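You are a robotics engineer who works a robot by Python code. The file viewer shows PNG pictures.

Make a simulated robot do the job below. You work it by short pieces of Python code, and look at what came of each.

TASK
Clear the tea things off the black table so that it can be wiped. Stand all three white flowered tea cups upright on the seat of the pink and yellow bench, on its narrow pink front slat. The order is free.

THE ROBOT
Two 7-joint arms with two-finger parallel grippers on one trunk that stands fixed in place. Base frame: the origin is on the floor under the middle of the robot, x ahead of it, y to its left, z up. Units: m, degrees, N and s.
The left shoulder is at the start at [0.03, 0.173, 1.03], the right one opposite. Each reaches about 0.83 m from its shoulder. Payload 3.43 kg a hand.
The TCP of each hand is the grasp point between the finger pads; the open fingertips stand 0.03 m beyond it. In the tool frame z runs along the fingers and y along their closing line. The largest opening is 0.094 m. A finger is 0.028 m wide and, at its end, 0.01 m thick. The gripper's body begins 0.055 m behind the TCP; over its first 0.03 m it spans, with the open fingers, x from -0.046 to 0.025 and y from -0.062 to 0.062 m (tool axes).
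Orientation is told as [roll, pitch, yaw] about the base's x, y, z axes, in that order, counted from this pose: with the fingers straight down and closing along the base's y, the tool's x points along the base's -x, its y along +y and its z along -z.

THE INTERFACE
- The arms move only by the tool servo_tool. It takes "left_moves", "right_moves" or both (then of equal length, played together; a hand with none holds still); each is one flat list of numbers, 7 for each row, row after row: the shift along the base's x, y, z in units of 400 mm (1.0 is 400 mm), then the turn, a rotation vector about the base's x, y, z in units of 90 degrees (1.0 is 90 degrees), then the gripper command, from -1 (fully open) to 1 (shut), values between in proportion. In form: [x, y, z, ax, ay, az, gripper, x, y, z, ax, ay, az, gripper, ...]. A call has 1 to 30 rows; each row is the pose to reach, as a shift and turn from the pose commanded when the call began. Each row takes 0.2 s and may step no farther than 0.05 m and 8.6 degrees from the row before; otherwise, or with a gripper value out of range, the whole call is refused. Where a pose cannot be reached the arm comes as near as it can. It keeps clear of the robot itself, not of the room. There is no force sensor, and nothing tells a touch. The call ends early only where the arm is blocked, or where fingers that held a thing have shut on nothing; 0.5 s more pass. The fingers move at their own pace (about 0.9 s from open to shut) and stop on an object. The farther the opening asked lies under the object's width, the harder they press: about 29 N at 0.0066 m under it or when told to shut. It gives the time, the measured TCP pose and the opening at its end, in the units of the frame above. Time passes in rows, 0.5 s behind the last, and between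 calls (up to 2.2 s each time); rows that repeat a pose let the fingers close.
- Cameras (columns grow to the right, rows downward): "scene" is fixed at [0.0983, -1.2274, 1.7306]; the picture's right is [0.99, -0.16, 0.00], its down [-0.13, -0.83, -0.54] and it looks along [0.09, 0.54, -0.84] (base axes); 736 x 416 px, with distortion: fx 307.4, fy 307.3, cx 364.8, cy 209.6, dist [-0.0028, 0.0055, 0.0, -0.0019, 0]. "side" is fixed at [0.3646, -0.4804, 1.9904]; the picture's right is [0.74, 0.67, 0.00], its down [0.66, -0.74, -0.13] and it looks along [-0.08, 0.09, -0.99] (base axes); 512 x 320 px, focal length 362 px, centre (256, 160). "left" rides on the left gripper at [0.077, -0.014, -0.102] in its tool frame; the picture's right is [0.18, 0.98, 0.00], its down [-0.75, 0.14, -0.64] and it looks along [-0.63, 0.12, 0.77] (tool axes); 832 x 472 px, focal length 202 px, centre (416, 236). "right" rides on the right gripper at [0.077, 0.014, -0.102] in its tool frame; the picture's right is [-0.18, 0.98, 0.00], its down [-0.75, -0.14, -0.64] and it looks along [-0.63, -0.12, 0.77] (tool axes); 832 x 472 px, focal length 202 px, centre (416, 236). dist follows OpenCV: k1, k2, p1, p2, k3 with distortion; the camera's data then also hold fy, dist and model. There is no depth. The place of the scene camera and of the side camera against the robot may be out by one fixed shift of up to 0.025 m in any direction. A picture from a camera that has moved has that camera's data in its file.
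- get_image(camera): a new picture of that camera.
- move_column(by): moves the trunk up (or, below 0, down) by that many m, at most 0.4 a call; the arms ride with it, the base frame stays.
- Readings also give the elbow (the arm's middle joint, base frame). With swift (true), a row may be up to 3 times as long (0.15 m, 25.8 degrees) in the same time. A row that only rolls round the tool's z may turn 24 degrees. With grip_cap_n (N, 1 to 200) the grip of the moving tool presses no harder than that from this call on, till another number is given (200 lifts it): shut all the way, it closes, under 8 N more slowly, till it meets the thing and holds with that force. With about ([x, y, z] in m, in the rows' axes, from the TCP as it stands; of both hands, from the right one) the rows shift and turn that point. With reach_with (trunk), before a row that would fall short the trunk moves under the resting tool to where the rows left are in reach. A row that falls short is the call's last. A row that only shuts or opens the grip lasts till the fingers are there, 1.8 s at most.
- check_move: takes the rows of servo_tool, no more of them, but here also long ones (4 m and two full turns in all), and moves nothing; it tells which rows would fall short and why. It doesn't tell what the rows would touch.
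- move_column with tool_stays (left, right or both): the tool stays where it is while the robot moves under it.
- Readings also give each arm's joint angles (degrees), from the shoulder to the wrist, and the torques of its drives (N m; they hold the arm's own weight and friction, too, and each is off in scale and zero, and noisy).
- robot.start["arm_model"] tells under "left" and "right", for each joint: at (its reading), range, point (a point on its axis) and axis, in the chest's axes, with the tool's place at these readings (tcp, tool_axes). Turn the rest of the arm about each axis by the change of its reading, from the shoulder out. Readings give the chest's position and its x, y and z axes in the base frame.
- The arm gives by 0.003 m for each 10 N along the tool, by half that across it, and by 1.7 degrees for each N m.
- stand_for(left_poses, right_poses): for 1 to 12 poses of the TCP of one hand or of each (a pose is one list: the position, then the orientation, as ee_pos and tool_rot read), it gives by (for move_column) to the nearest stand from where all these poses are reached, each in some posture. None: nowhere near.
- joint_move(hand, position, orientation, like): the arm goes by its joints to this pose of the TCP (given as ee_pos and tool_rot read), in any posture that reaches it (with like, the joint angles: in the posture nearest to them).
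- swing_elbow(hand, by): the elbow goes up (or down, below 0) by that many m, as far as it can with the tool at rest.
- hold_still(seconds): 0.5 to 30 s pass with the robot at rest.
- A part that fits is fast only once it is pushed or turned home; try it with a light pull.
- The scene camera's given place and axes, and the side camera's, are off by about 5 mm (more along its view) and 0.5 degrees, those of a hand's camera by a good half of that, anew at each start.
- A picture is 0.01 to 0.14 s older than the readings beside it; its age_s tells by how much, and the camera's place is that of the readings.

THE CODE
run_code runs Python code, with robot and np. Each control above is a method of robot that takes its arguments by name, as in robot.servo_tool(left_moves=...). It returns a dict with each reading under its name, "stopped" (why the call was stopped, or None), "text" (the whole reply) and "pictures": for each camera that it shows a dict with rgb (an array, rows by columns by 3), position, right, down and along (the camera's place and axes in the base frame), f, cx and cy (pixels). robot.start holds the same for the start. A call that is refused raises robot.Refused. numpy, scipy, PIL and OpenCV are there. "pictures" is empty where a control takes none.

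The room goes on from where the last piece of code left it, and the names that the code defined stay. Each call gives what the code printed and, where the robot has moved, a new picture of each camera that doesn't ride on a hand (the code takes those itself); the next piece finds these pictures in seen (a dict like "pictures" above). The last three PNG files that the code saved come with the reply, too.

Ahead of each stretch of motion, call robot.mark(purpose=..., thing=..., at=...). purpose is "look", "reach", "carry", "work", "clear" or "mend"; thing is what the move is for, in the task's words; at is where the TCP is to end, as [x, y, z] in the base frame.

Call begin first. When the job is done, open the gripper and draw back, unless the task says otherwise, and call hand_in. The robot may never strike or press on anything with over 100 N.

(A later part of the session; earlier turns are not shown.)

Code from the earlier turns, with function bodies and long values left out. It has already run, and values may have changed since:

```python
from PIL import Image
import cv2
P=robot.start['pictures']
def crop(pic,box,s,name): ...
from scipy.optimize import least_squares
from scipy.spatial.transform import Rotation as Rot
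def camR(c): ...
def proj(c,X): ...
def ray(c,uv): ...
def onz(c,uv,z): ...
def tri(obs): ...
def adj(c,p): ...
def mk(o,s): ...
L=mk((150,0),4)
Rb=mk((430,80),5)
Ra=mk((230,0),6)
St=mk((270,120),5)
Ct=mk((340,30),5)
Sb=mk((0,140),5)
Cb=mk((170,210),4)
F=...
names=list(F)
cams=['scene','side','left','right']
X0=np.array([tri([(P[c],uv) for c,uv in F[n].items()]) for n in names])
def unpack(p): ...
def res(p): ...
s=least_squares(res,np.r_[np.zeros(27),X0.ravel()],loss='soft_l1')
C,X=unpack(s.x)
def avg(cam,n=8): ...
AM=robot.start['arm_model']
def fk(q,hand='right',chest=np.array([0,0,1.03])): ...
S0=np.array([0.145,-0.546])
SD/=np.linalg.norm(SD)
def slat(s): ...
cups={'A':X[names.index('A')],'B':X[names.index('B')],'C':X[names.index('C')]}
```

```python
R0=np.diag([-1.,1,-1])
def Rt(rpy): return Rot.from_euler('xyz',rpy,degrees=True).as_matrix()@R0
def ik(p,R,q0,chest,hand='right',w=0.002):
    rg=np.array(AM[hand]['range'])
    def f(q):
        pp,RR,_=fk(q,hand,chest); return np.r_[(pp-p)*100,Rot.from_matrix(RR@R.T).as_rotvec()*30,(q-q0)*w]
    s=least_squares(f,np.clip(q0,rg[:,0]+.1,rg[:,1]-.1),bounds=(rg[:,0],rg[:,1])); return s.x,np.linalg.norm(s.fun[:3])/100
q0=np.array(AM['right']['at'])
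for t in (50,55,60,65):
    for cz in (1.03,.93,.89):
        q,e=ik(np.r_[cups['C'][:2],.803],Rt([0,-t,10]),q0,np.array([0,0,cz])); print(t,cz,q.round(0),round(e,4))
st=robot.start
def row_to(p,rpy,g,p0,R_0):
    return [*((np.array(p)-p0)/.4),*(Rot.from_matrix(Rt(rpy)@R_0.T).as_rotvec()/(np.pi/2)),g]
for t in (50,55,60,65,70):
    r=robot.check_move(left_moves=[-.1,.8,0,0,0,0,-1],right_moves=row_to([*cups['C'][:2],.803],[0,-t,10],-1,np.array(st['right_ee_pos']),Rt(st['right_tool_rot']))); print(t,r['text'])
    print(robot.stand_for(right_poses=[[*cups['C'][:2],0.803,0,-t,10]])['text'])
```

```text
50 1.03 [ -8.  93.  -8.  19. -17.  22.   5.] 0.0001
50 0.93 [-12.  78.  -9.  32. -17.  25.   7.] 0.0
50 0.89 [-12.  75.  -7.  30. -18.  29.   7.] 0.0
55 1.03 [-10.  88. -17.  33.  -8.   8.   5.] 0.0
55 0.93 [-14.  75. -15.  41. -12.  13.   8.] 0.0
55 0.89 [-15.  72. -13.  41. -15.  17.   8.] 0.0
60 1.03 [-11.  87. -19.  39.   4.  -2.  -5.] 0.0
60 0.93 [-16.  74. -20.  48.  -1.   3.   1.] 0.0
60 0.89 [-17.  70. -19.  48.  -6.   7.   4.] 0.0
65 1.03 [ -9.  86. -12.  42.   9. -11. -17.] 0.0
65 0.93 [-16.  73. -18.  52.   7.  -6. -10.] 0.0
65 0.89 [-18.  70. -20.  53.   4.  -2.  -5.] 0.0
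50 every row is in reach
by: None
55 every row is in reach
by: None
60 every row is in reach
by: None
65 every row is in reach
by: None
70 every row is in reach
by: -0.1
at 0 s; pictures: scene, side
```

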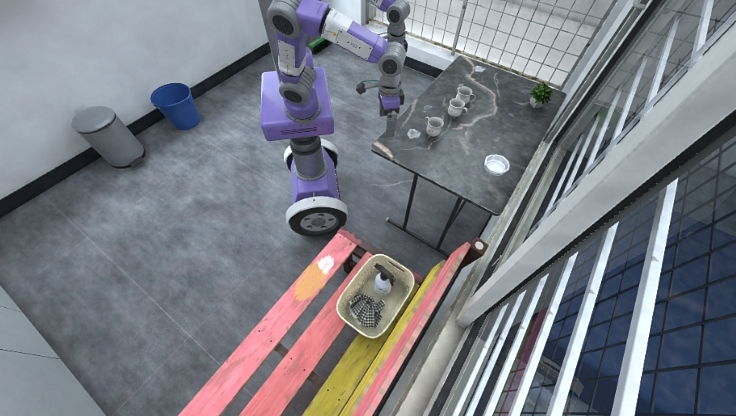

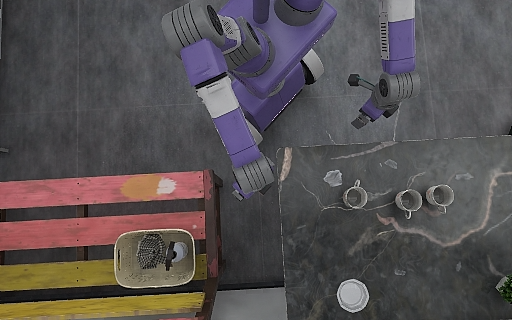

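```python
S2=mk((335,170),12);C2=mk((415,75),14)
for n,a,b in (('A',(260.5,331),(293,664)),('B',(916.5,363.5),(595,393.5)),('C',(1297.5,303.5),(700.5,226))):
    F[n]=dict(side=S2(*a),scene=C2(*b)); cups[n]=tri([(C['side'],S2(*a)),(C['scene'],C2(*b))]); print(n,cups[n])
cmd={'right':np.array([0.3173,-0.4222,1.0383,0,0,0.]),'left':np.array([0.426,-0.0523,0.9907,0,0,0.])}
def gcmd(o): return 1-2*o/0.0942
def path(way,rad=0.06,v=0.042,w=7.0,n=None,a0=0.02,a1=0.014):
    """way: poses [x,y,z,r,p,y]; rounded corners, eased ends"""
    W=np.array(way,float); sc=np.array([1,1,1,v/w,v/w,v/w]); pts=[W[0]]
    rads=np.broadcast_to(rad,(max(len(W)-2,0),))
    for i in range(1,len(W)-1):
        d0=np.linalg.norm((W[i]-W[i-1])*sc); d1=np.linalg.norm((W[i+1]-W[i])*sc)
        a=W[i]+(W[i-1]-W[i])*min(rads[i-1]/d0,.5 if i>1 else .7); b=W[i]+(W[i+1]-W[i])*min(rads[i-1]/d1,.5 if i<len(W)-2 else .7)
        for t in np.linspace(0,1,20): pts.append((1-t)**2*a+2*t*(1-t)*W[i]+t*t*b)
    pts.append(W[-1]); pts=np.array(pts); d=np.diff(pts,axis=0)*sc
    s=np.r_[0,np.cumsum(np.maximum(np.linalg.norm(d[:,:3],axis=1),np.linalg.norm(d[:,3:],axis=1))+1e-9)]
    ss=np.linspace(0,s[-1],2001); sm=(ss[1:]+ss[:-1])/2
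    vv=np.minimum(v,np.minimum(np.sqrt(2*a0*sm),np.sqrt(2*a1*(s[-1]-sm))))
    T=np.r_[0,np.cumsum(np.diff(ss)/vv)]; n=n or int(np.ceil(T[-1]))
    sq=np.interp(np.linspace(0,T[-1],n+1)[1:],T,ss)
    return np.stack([np.interp(sq,s,pts[:,k]) for k in range(6)],1)
def rows(hand,poses,g):
    g=np.broadcast_to(g,(len(poses),)); c=cmd[hand]
    return [float(x) for p,gg in zip(poses,g) for x in row_to(p[:3],p[3:],gg,c[:3],Rt(c[3:]))]
def show(r):
    for k in ('stopped','t','right_ee_pos','right_tool_rot','right_opening','right_joint angles','right_joint torques','right_elbow','chest position'): print(k,r.get(k))
def go(poses,g,left=None,**kw):
    global last
    a=dict(right_moves=rows('right',poses,g))
    if left is not None: a['left_moves']=rows('left',left,-1)
    last=robot.servo_tool(**a,**kw); cmd['right']=np.array(poses[-1],float)
    if left is not None: cmd['left']=np.array(left[-1],float)
    show(last); return last
hovA=np.array([*cups['A'][:2],0.885,0,0,-50])
robot.mark(purpose='reach',thing='nearest white flowered tea cup',at=[float(cups['A'][0]),float(cups['A'][1]),0.804])
r=robot.move_column(by=-0.1); print(r['text'])
for h in cmd: cmd[h][2]-=0.1
pp=path([cmd['right'],hovA]); pl=path([cmd['left'],cmd['left']+[-.08,.29,.02,0,0,0]],n=len(pp))
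print(len(pp),robot.check_move(right_moves=rows('right',pp,-1),left_moves=rows('left',pl,-1))['text'])
```

```text
A [ 0.5908 -0.2315  0.8215]
B [ 0.7263 -0.1213  0.8231]
C [ 0.792  -0.0402  0.8221]
t: 1.8
left_ee_pos: [0.426, -0.0517, 0.8919]
left_tool_rot: [0.0, -0.2, 0.0]
left_opening: 0.0942
left_joint angles: [-43.3, 37.8, -13.1, 91.1, -10.0, 63.0, 37.5]
left_joint torques: [-3.38, -12.36, 1.81, -5.45, 0.18, -0.15, -0.02]
left_elbow: [0.1982, 0.1127, 1.2026]
right_ee_pos: [0.3178, -0.4222, 0.9399]
right_tool_rot: [-0.1, 0.0, -0.1]
right_opening: 0.0942
right_joint angles: [22.5, -0.7, -6.5, 104.5, -19.0, 67.3, -23.0]
right_joint torques: [-2.43, -8.24, 2.48, -5.88, -0.13, -0.16, 0.06]
right_elbow: [0.0575, -0.298, 1.2278]
trunk travel left (down, up): [-0.047, 0.363]
chest position: [0.0003, 0.0007, 0.9307]
chest axes: [[1.0, 0.0, 0.0], [0.0, 1.0, 0.0], [0.0, 0.0, 1.0]]
11 every row is in reach
at 2 s; pictures: scene, side
```

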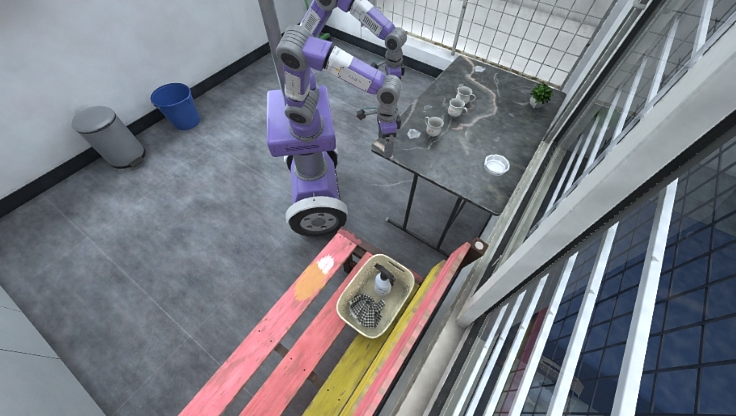

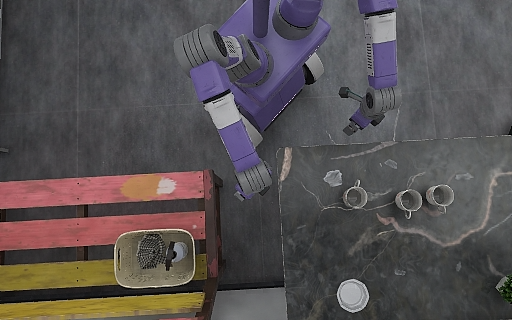

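```python
R1=avg('right',4); L1=avg('left',4)
cmd['right'][2]=0.9395
go(pp,-1,left=pl)
R2=avg('right',4)
def overlay(pic,cen,name,box=(0,0,832,472),s=2,rings=((0.0345,0.823),)):
    im=np.array(Image.fromarray(pic['rgb']).crop(box).resize(((box[2]-box[0])*s,(box[3]-box[1])*s),Image.BICUBIC))
    a=np.linspace(0,2*np.pi,36,endpoint=False)
    for c in cen:
        for r,z in rings:
            for u in proj(pic,np.c_[c[0]+r*np.cos(a),c[1]+r*np.sin(a),z+0*a]):
                cv2.circle(im,(int((u[0]-box[0])*s),int((u[1]-box[1])*s)),2,(255,0,0),-1)
    Image.fromarray(im).save(name)
overlay(R2,cups.values(),'a.png')
```

```text
stopped None
t 4.3
right_ee_pos [0.5911, -0.233, 0.8848]
right_tool_rot [0.0, 0.0, -49.9]
right_opening 0.0942
right_joint angles [-1.7, 47.6, -3.9, 53.4, -17.5, 79.2, 52.4]
right_joint torques [-6.48, -17.22, 1.99, -6.15, -0.17, -0.18, 0.08]
right_elbow [0.2922, -0.2312, 1.1117]
chest position [0.0003, 0.0008, 0.9307]
at 4 s; pictures: scene, side, a.png
```

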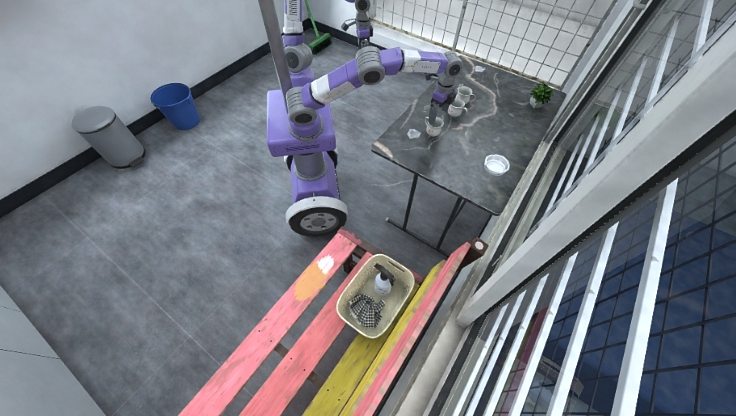

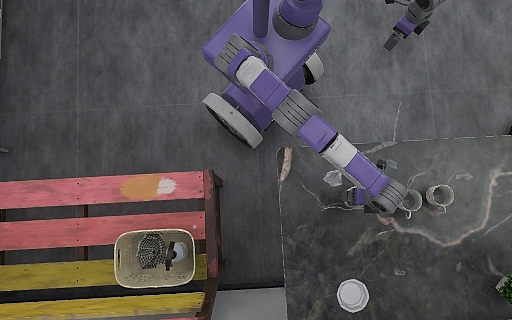

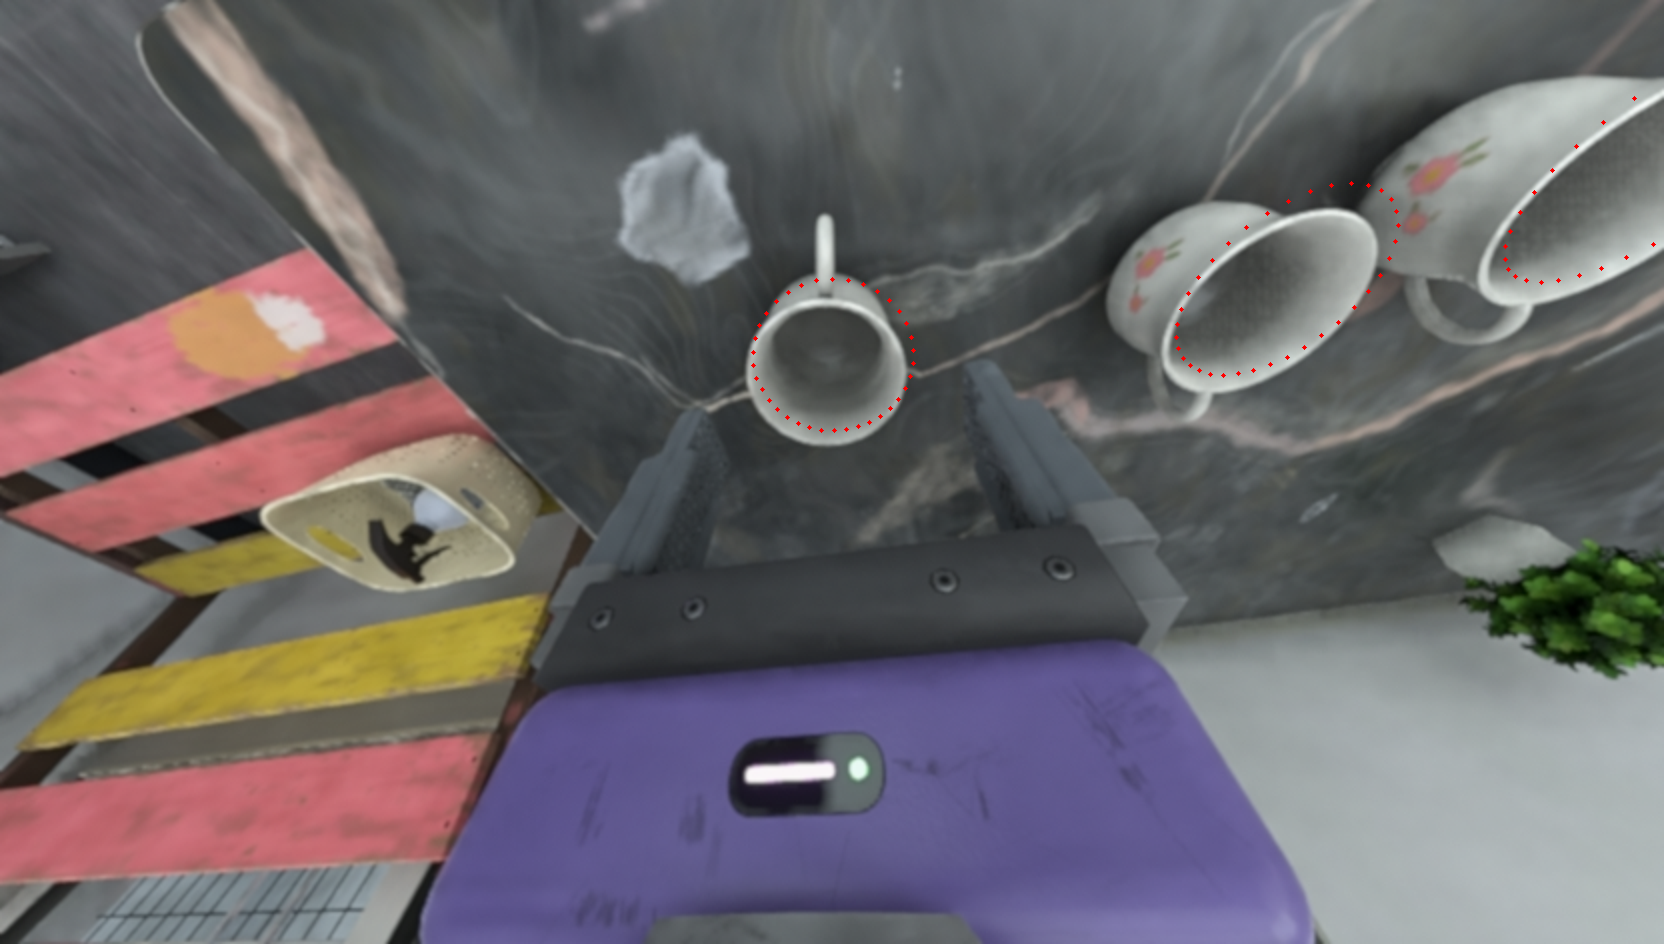

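```python
def pose_of(r): return np.array(r['right_ee_pos']),Rt(r['right_tool_rot'])
p2,Rr2=pose_of(last)
print('cam in tool',Rr2.T@(R2['position']-p2), camR(R2)@Rr2)
box=(290,90,590,320);s_=5
im=np.array(Image.fromarray(R2['rgb']).crop(box).resize((1500,1150),Image.BICUBIC))
for sy in (-1,1):
    for x in (-.014,.014):
        for y in (.0471,.0571):
            for z in (.03,0,-.03):
                u=proj(R2,p2+Rr2@np.array([x,sy*y,z]))[0]; cv2.circle(im,(int((u[0]-box[0])*s_),int((u[1]-box[1])*s_)),3,(255,0,0) if z==.03 else (0,255,0),-1)
Image.fromarray(im).save('a.png')
crop(R1,(0,0,832,472),2,'b.png'); crop(L1,(0,0,832,472),2,'c.png')
```

```text
cam in tool [ 0.077   0.0143 -0.1021] [[-0.1858  0.9826 -0.0011]
 [-0.7523 -0.143  -0.6432]
 [-0.6321 -0.1187  0.7657]]
at 4 s; pictures: a.png, b.png, c.png
```

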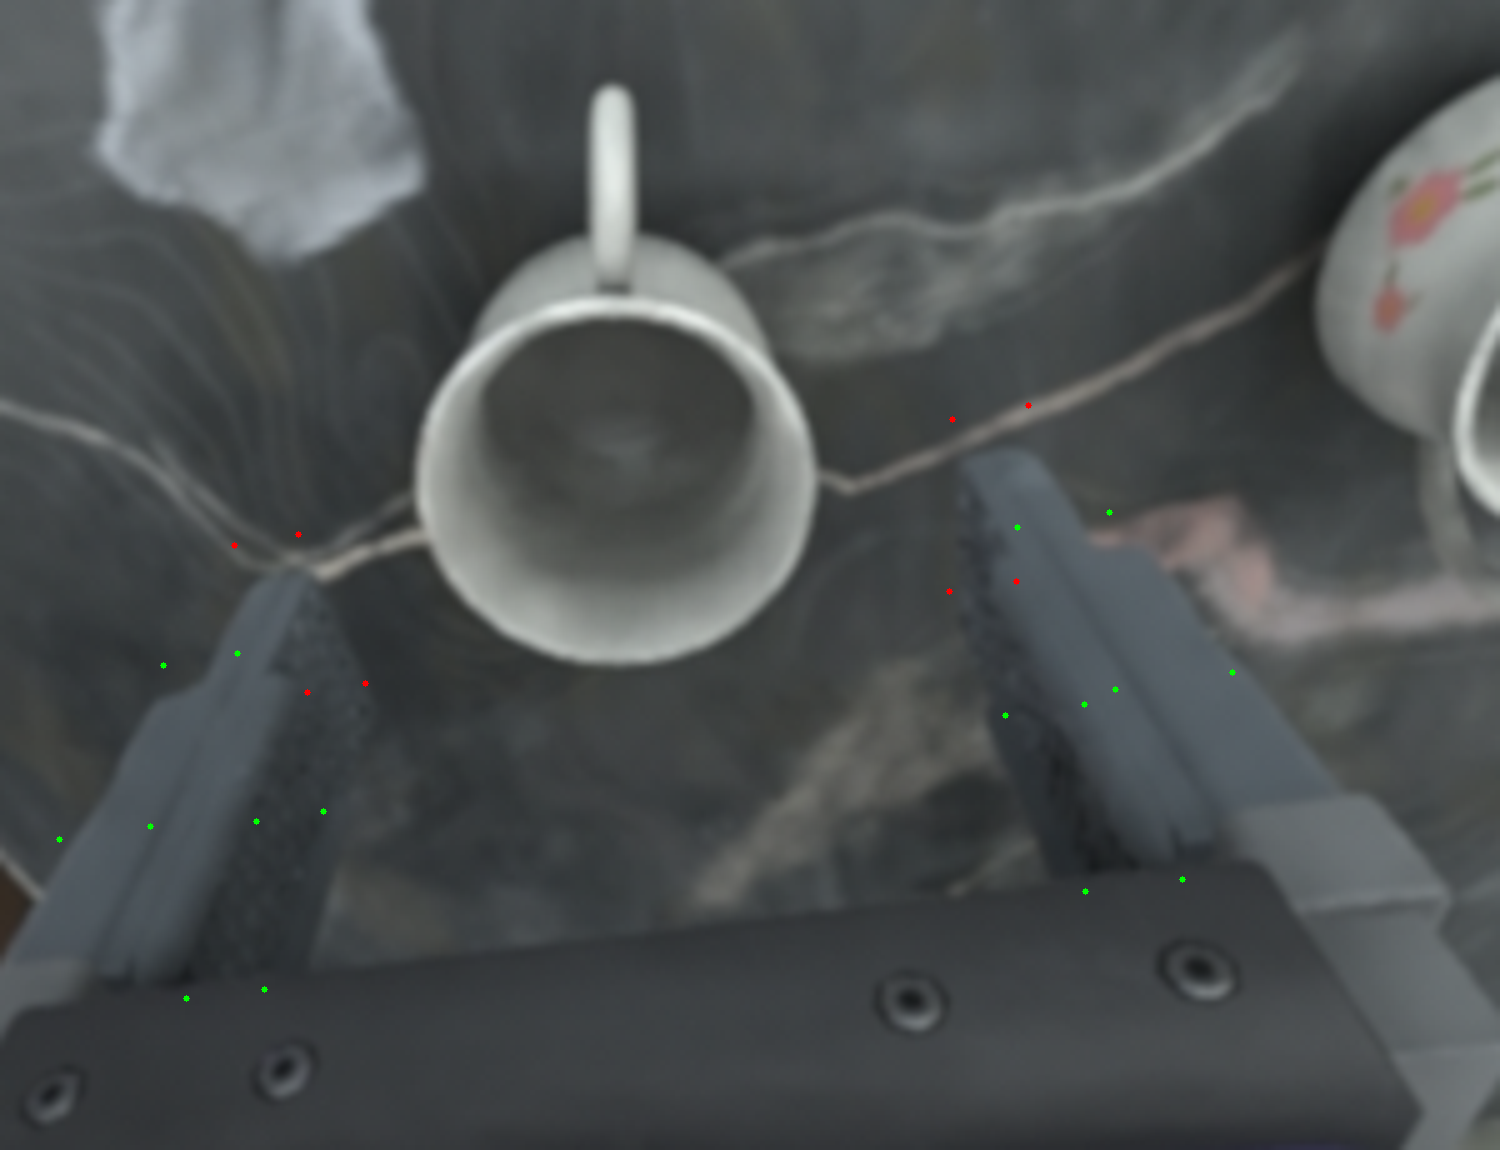

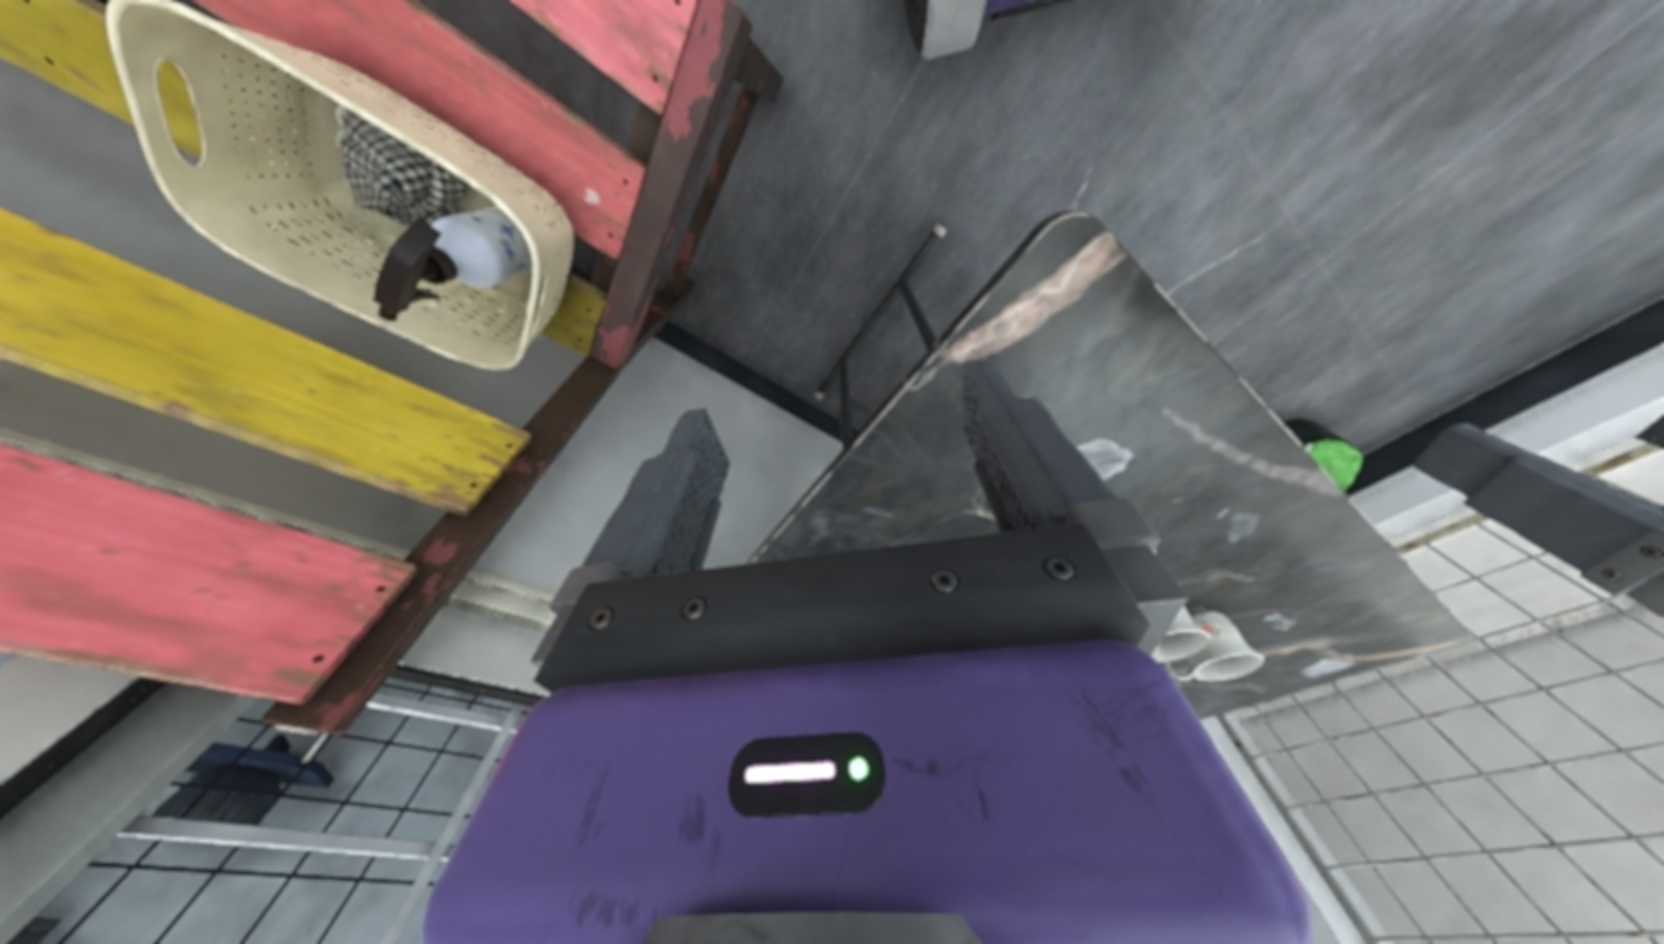

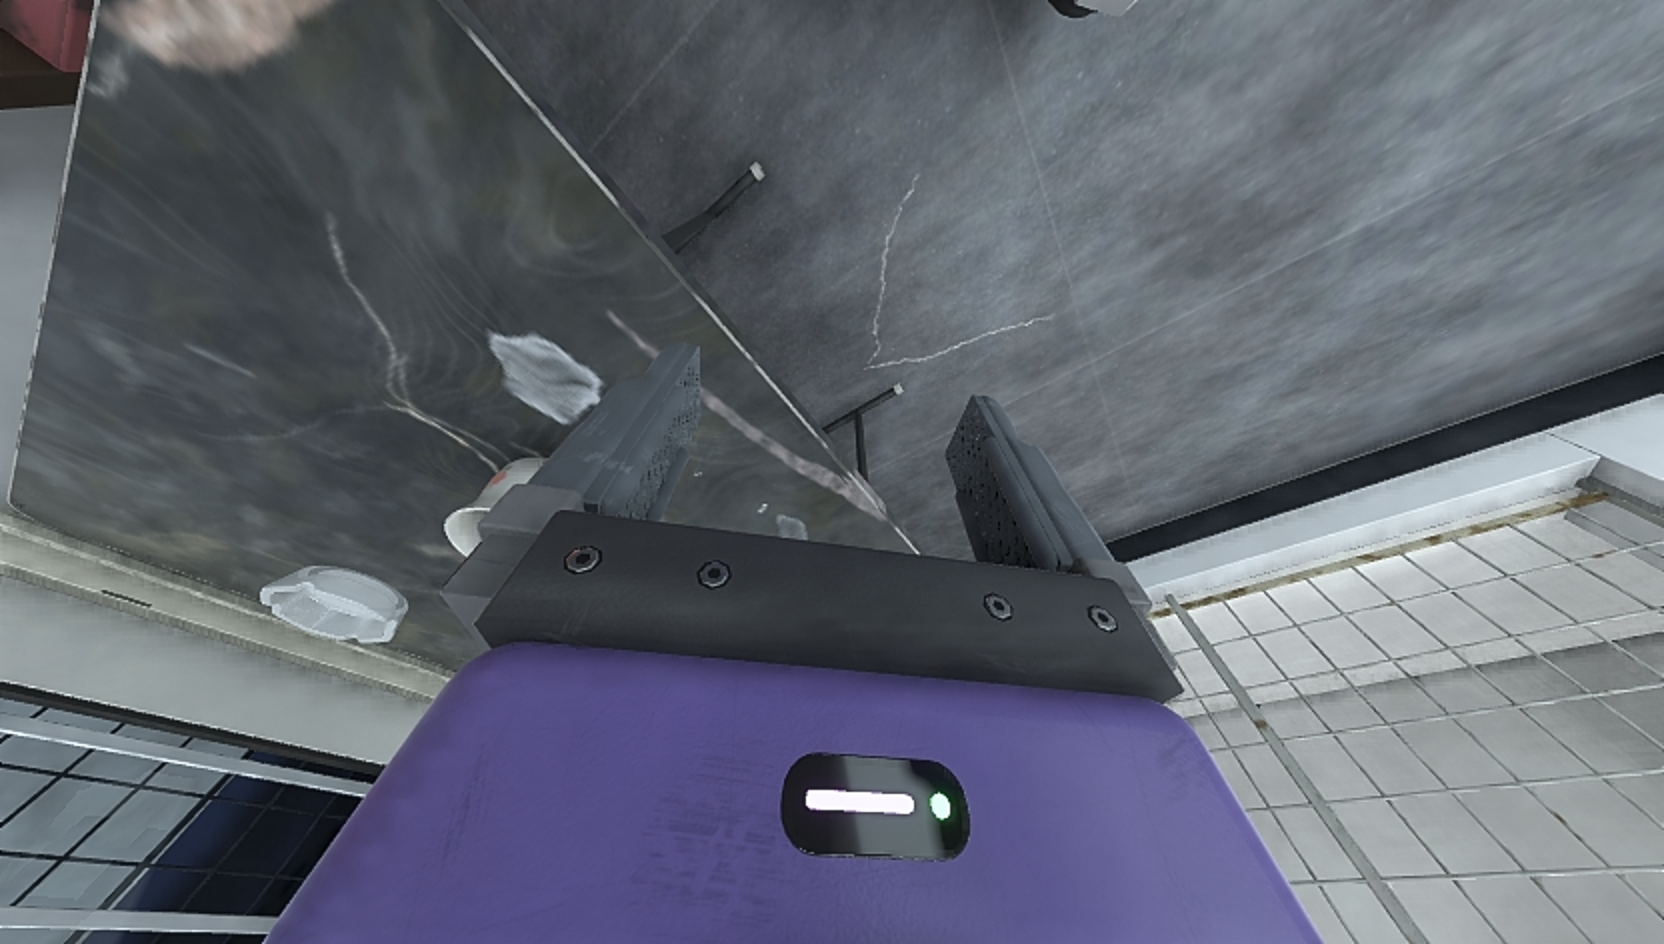

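```python
H=mk((0,0),2); Z=mk((290,90),5)
V={'scene':(P['scene'],'scene'),'side':(P['side'],'side'),'left':(P['left'],'left'),'right':(P['right'],'right'),'R1':(R1,'right'),'R2':(R2,'right'),'L1':(L1,'left')}
F['tip'].update(R1=H(1163,410),L1=H(610,313)); F['mark'].update(R1=H(1223,514),L1=H(763,508))
F['blc'].update(L1=H(490,333),R2=Z(95,153)); F['blc'].pop('right',None)
F['junc'].update(L1=H(405,407),R2=Z(320,570)); F['sb'].update(R1=H(1243,526)); F['vend'].update(R1=H(1252,579))
F['foot'].update(R1=H(939,231),L1=H(757,171))
F['s1'].update(R1=H(678,2)); F['s2'].update(R1=H(655,77)); F['s3'].update(R1=H(625,182)); F['s4'].update(R1=H(609,234)); F['s5'].update(R1=H(585,310))
F['A']['R2']=Z(617,494)
F['junc'].pop('R2')
fing={'right':[((.014,-.0471,.03),Z(308,570)),((-.014,-.0471,.03),Z(372,714)),((.014,.0471,.03),Z(960,457))],
      'left':[((.014,-.0471,.03),L(799,692)),((-.014,-.0471,.03),L(800,845)),((.014,.0471,.03),L(1345,793)),((-.014,.0471,.03),L(1290,912))]}
F['A'].pop('R2')
rim={'A':[('R2',Z(*u)) for u in ((415,480),(819,480),(615,296),(620,666))],
     'B':[('R2',H(*u)) for u in ((1163,352),(1379,246),(1328,209),(1213,392))],
     'C':[('R2',H(*u)) for u in ((1479,278),(1516,304))]}
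def adjc(c,p):
    M=camR(c); return adj(c,np.r_[M.T@p[:3],M.T@p[3:]])
def unpack(p):
    Q={c:p[3+6*i:9+6*i].copy() for i,c in enumerate(cams)}; C={}
    for k,(pic,c) in V.items():
        C[k]=adj(pic,Q[c]+np.r_[p[:3],0,0,0]) if c in('scene','side') else adjc(pic,Q[c])
    return C,p[28:].reshape(-1,3),Q
def res(p):
    C,X,Q=unpack(p); r=list(p[:3]/0.015); D=dict(zip(names,X))
    for i,c in enumerate(cams):
        q=Q[c]; k=1 if i<2 else .6
        r+=list(q[:3]/(0.005*k))+list(q[3:]/np.radians(.45*k))
    for n,x in D.items():
        for c,uv in F[n].items(): r+=list((proj(C[c],x)[0]-uv)/0.5)
    for h in fing:
        p0=np.array(st[h+'_ee_pos']);R_=Rt(st[h+'_tool_rot'])
        for x,uv in fing[h]: r+=list((proj(C[h],p0+R_@np.array(x))[0]-uv)/1.0)
    for n in rim:
        for c,uv in rim[n]: r.append((np.linalg.norm(onz(C[c],uv,D[n][2])-D[n])-p[27])/0.0007)
    return np.array(r)
s=least_squares(res,np.r_[np.zeros(27),.0345,X.ravel()],loss='soft_l1')
C,X,Q=unpack(s.x); print(s.x[:3],Q,s.x[27])
for n,x in zip(names,X): print(n,x,max(np.abs(proj(C[c],x)[0]-uv).max() for c,uv in F[n].items()).round(1))
print(res(s.x)[-24:].round(1))
for n in 'ABC': cups[n]=X[names.index(n)]
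overlay(C['R2'],cups.values(),'a.png',box=(340,20,832,250),s=3,rings=((s.x[27],cups['A'][2]),(0.0335,0.783)))
```

```text
[ 0.0051  0.0012 -0.0066] {'scene': array([ 0.0009, -0.0004,  0.0014,  0.0092, -0.0081, -0.0043]), 'side': array([-0.0004,  0.0005, -0.0022,  0.0085,  0.0013, -0.0016]), 'left': array([-0.001 , -0.0011,  0.0055,  0.0007, -0.0035, -0.0083]), 'right': array([ 0.0004, -0.0043,  0.    ,  0.0062, -0.0034,  0.0005])} 0.034990705257480104
tip [ 0.4513 -0.1776  0.7557] 0.8
mark [ 0.5921 -0.0796  0.7549] 0.7
blc [ 0.477  -0.2491  0.7548] 0.5
junc [ 0.5419 -0.3217  0.7558] 0.9
sb [ 0.6159 -0.0527  0.7554] 0.7
vend [0.7212 0.002  0.7537] 0.5
foot [ 0.4341 -0.2073  0.012 ] 0.6
s1 [ 0.1111 -0.5339  0.4598] 0.6
s2 [ 0.1548 -0.5791  0.4584] 0.3
s3 [ 0.2294 -0.6532  0.4605] 0.6
s4 [ 0.2754 -0.699   0.4615] 0.2
s5 [ 0.352  -0.7743  0.4706] 0.5
m1 [-0.2508 -0.8961  0.4561] 0.0
m2 [-0.2055 -0.9406  0.4558] 0.0
m3 [-0.1306 -1.0152  0.4569] 0.0
m4 [-0.0841 -1.0609  0.4564] 0.0
m5 [-0.0061 -1.1391  0.4567] 0.0
m6 [ 0.0299 -1.175   0.4554] 0.1
A [ 0.5894 -0.2352  0.8224] 0.5
B [ 0.7256 -0.1254  0.821 ] 0.4
C [ 0.7906 -0.0449  0.8211] 0.2
[ 0.1  0.4  0.4  0.6  0.   0.8  0.7 -0.1  1.  -2.4 -0.1 -0.6 -0.7  0.4  0.2  0.4  0.   0.2 -0.2 -0.2 -0.5 -0.1  0.1  0.2]
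at 4 s; pictures: a.png
```

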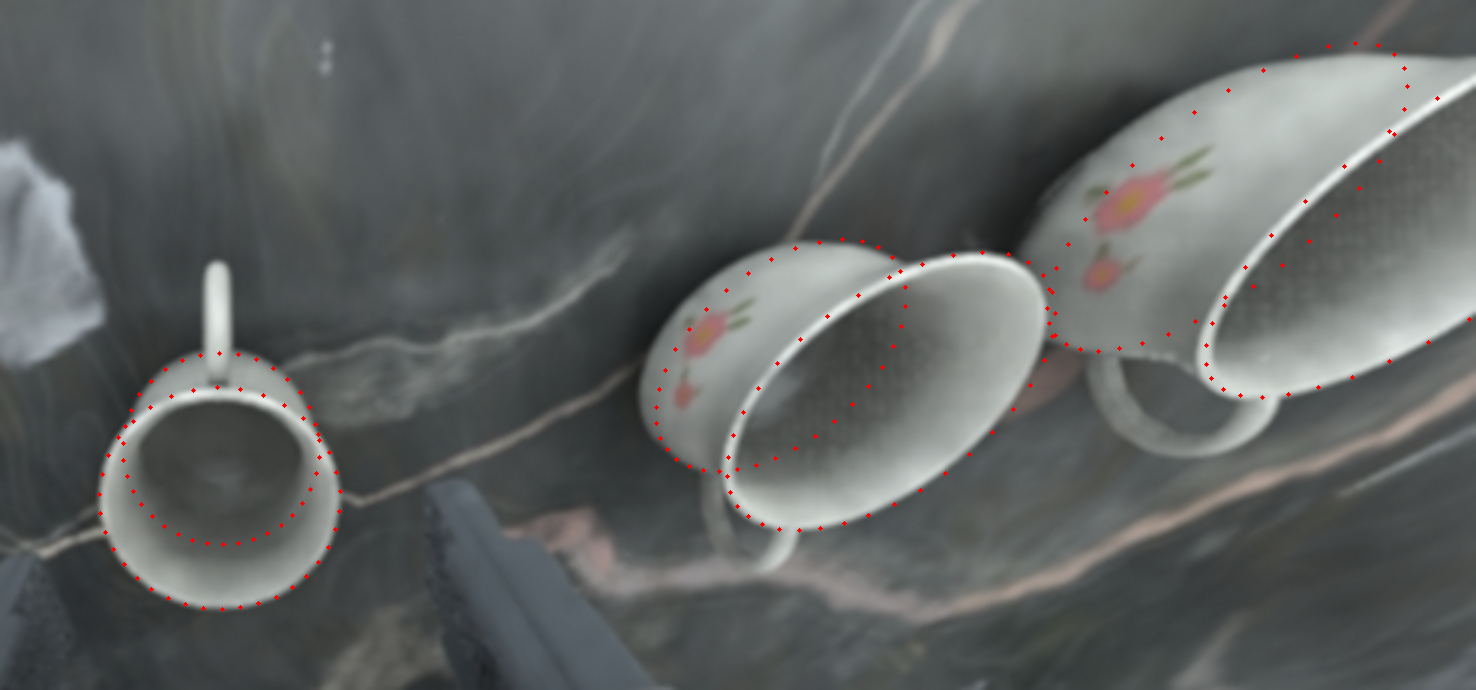

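```python
gA=np.array([cups['A'][0],cups['A'][1]+0.0005,0.802,0,0,-50])
robot.mark(purpose='reach',thing='nearest white flowered tea cup',at=[float(x) for x in gA[:3]])
pp=path([cmd['right'],gA]); pp=np.vstack([pp,pp[-1]])
go(pp,[-1]*(len(pp)-1)+[1],grip_cap_n=18)
gA_r=last
R3=adjc(avg('right',4),Q['right']); overlay(R3,[cups['A']],'a.png',rings=((.035,.822),))
```

```text
stopped None
t 7.1
right_ee_pos [0.5891, -0.2346, 0.8006]
right_tool_rot [0.1, -0.1, -49.9]
right_opening 0.0695
right_joint angles [0.8, 50.8, -4.8, 62.4, -17.8, 66.4, 53.2]
right_joint torques [-6.31, -17.67, 2.26, -5.92, -0.09, -0.19, 0.06]
right_elbow [0.3015, -0.2406, 1.0924]
chest position [0.0003, 0.0007, 0.9306]
at 7 s; pictures: scene, side, a.png
```

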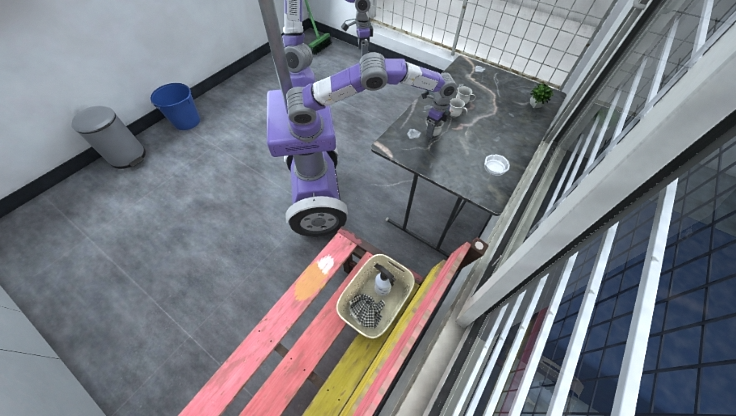

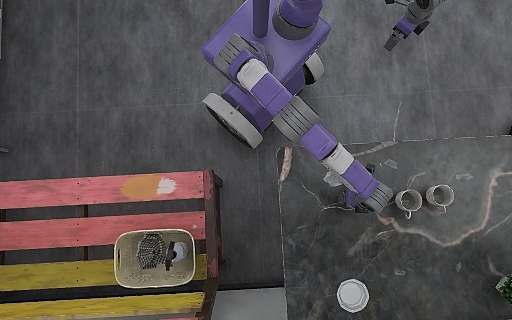

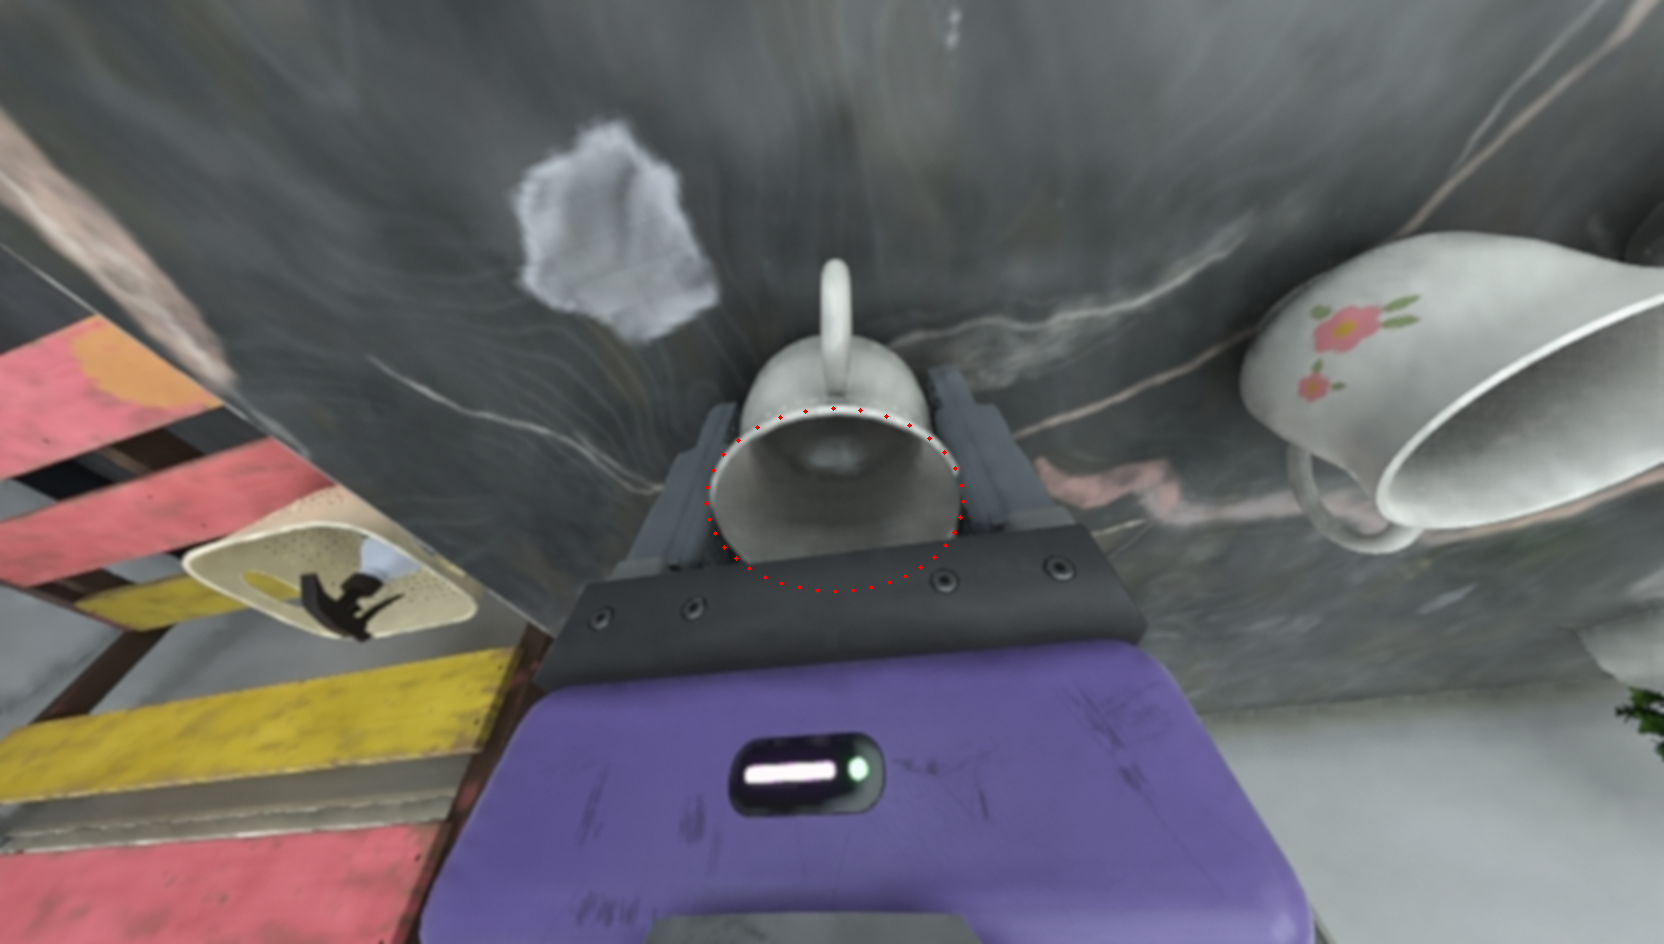

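```python
E={n:onz(C['side'],uv,.458) for n,uv in dict(fr0=Sb(1016,154),bk0=Sb(1020,290),fr1=Sb(0,210),bk1=Sb(0,345)).items()}
S0=((E['fr0']+E['bk0'])/2)[:2]; SD=((E['fr1']+E['bk1'])/2)[:2]-S0; SD/=np.linalg.norm(SD); print(S0,SD)
pA=np.array([*slat(.09),0.802-0.297,0,0,-55])
pp=path([cmd['right'],cmd['right']+[0,0,.075,0,0,0],[.31,-.45,.86,0,0,-53],pA+[0,0,.17,0,0,0],pA+[0,0,.035,0,0,0]],rad=[.05,.12,.09])
t=robot.check_move(right_moves=rows('right',np.vstack([pp,pA]),1))['text']; print(len(pp),t)
if t.startswith('every'):
    robot.mark(purpose='carry',thing='first tea cup to the pink front slat',at=[float(x) for x in pA[:3]])
    go(pp,1)
    R4=avg('right',4); crop(R4,(0,0,832,472),2,'a.png')
```

```text
[ 0.1437 -0.5466] [-0.7058 -0.7084]
23 every row is in reach
stopped stopped in row 7 (right hand): the held thing left the tool; the commanded pose is now the measured one
t 9.1
right_ee_pos [0.4447, -0.3452, 0.8679]
right_tool_rot [0.0, 0.1, -51.6]
right_opening 0.0518
right_joint angles [8.3, 20.8, -8.9, 95.0, -18.6, 60.0, 43.7]
right_joint torques [-3.84, -11.74, 2.71, -5.95, -0.01, -0.15, 0.02]
right_elbow [0.1765, -0.3007, 1.193]
chest position [-0.0, 0.0006, 0.9306]
at 11 s; pictures: scene, side, a.png
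```

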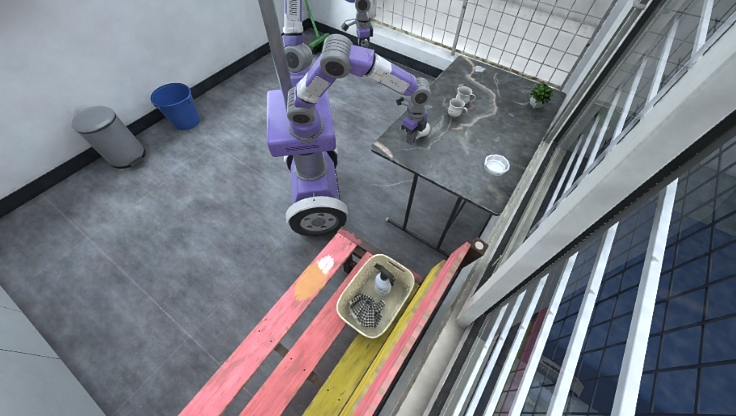

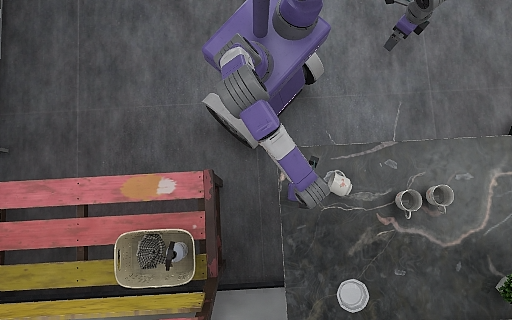

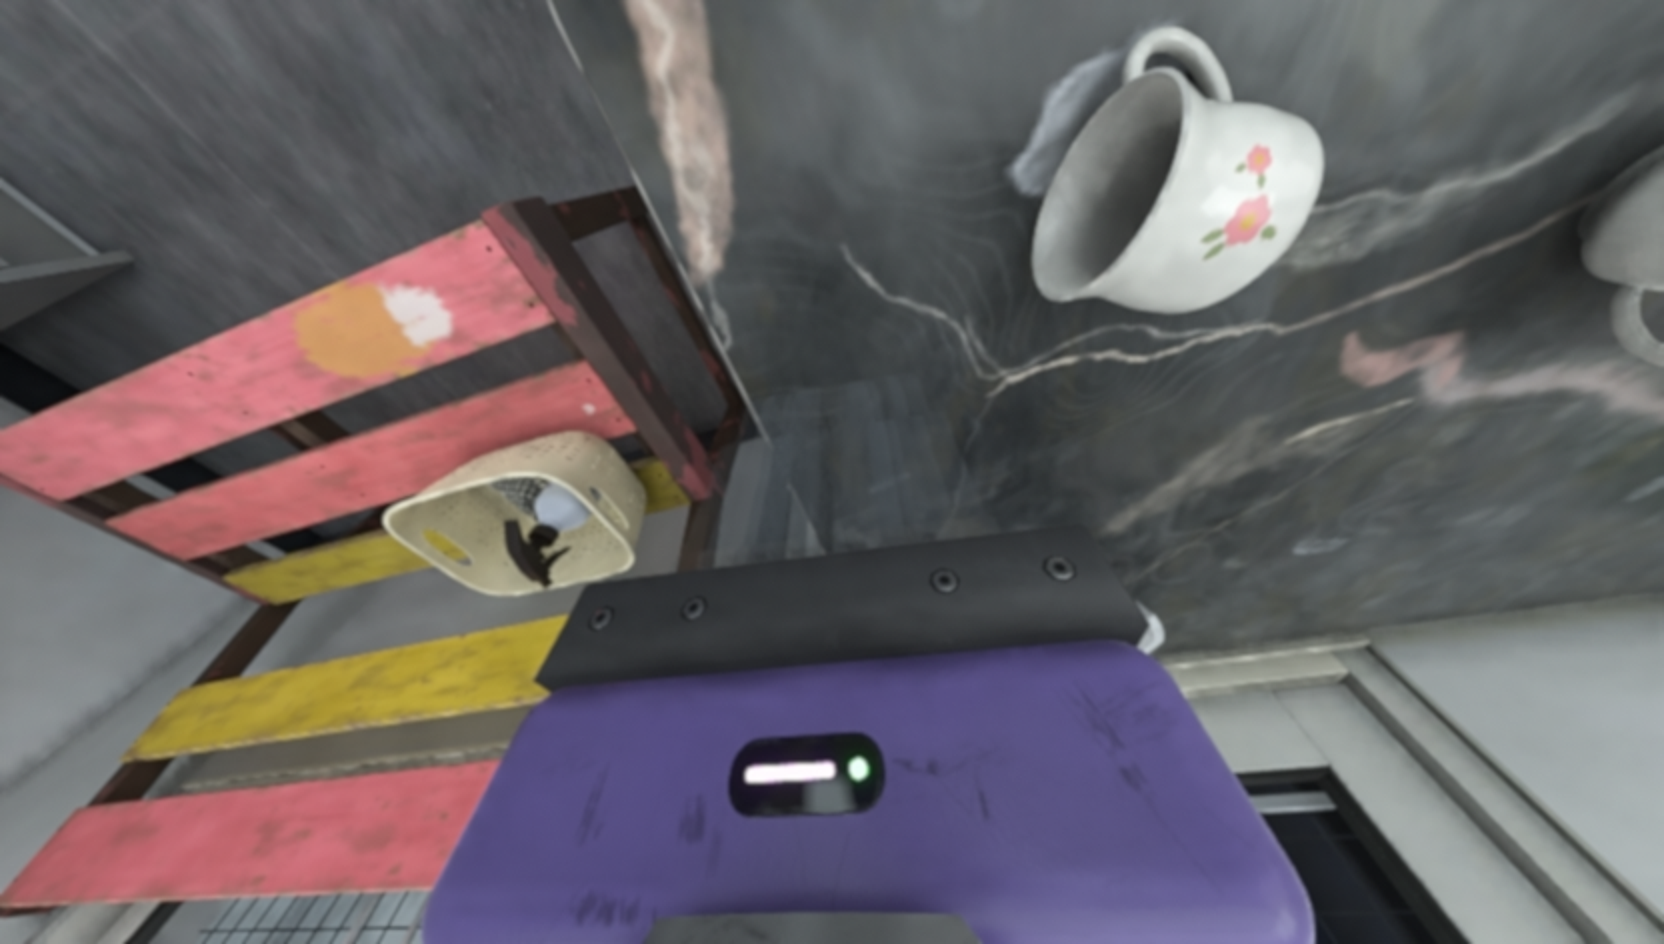

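```python
print(last['text']); print(pp[:8])
cmd['right']=np.r_[last['right_ee_pos'],last['right_tool_rot']]
R4raw=avg('right',6); R4=adjc(R4raw,Q['right']); crop(R4,(480,0,720,180),6,'a.png')
def fixed(c,n=6):
    p=dict(C[c]); p['rgb']=avg(c,n)['rgb']; return p
S4=fixed('side');C4=fixed('scene'); L4=adjc(avg('left',4),Q['left'])
a=Image.fromarray(S4['rgb']).crop((310,155,370,215)).resize((720,720),Image.BICUBIC)
b=Image.fromarray(C4['rgb']).crop((395,100,455,160)).resize((720,720),Image.BICUBIC)
Image.fromarray(np.hstack([a,b])).save('b.png'); crop(L4,(0,0,832,472),2,'c.png')
```

```text
t: 9.1
left_ee_pos: [0.3444, 0.2371, 0.9119]
left_tool_rot: [0.0, -0.1, 0.0]
left_opening: 0.0942
left_joint angles: [-25.8, 1.4, -25.4, 120.0, -22.4, 60.8, 11.8]
left_joint torques: [-2.29, -4.64, 3.15, -5.14, 0.13, -0.06, 0.03]
left_elbow: [0.0727, 0.2816, 1.2337]
right_ee_pos: [0.4447, -0.3452, 0.8679]
right_tool_rot: [0.0, 0.1, -51.6]
right_opening: 0.0518
right_joint angles: [8.3, 20.8, -8.9, 95.0, -18.6, 60.0, 43.7]
right_joint torques: [-3.84, -11.74, 2.71, -5.95, -0.01, -0.15, 0.02]
right_elbow: [0.1765, -0.3007, 1.193]
right joints allow a turn about the tool's z of: [190.0, -230.0]
trunk travel left (down, up): [-0.047, 0.363]
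chest position: [-0.0, 0.0006, 0.9306]
chest axes: [[1.0, -0.0001, 0.0003], [0.0001, 1.0, 0.0001], [-0.0003, -0.0001, 1.0]]
stopped in row 7 (right hand): the held thing left the tool; the commanded pose is now the measured one
[[  0.5894  -0.2347   0.8132   0.       0.     -50.    ]
 [  0.5879  -0.2358   0.8439   0.       0.     -50.0153]
 [  0.5665  -0.2523   0.8727   0.       0.     -50.2452]
 [  0.5336  -0.2776   0.8736   0.       0.     -50.5987]
 [  0.5006  -0.3031   0.8716   0.       0.     -50.9534]
 [  0.4676  -0.3286   0.8696   0.       0.     -51.3081]
 [  0.4345  -0.354    0.8676   0.       0.     -51.6629]
 [  0.4015  -0.3795   0.8655   0.       0.     -52.0175]]
at 11 s; pictures: a.png, b.png, c.png
```

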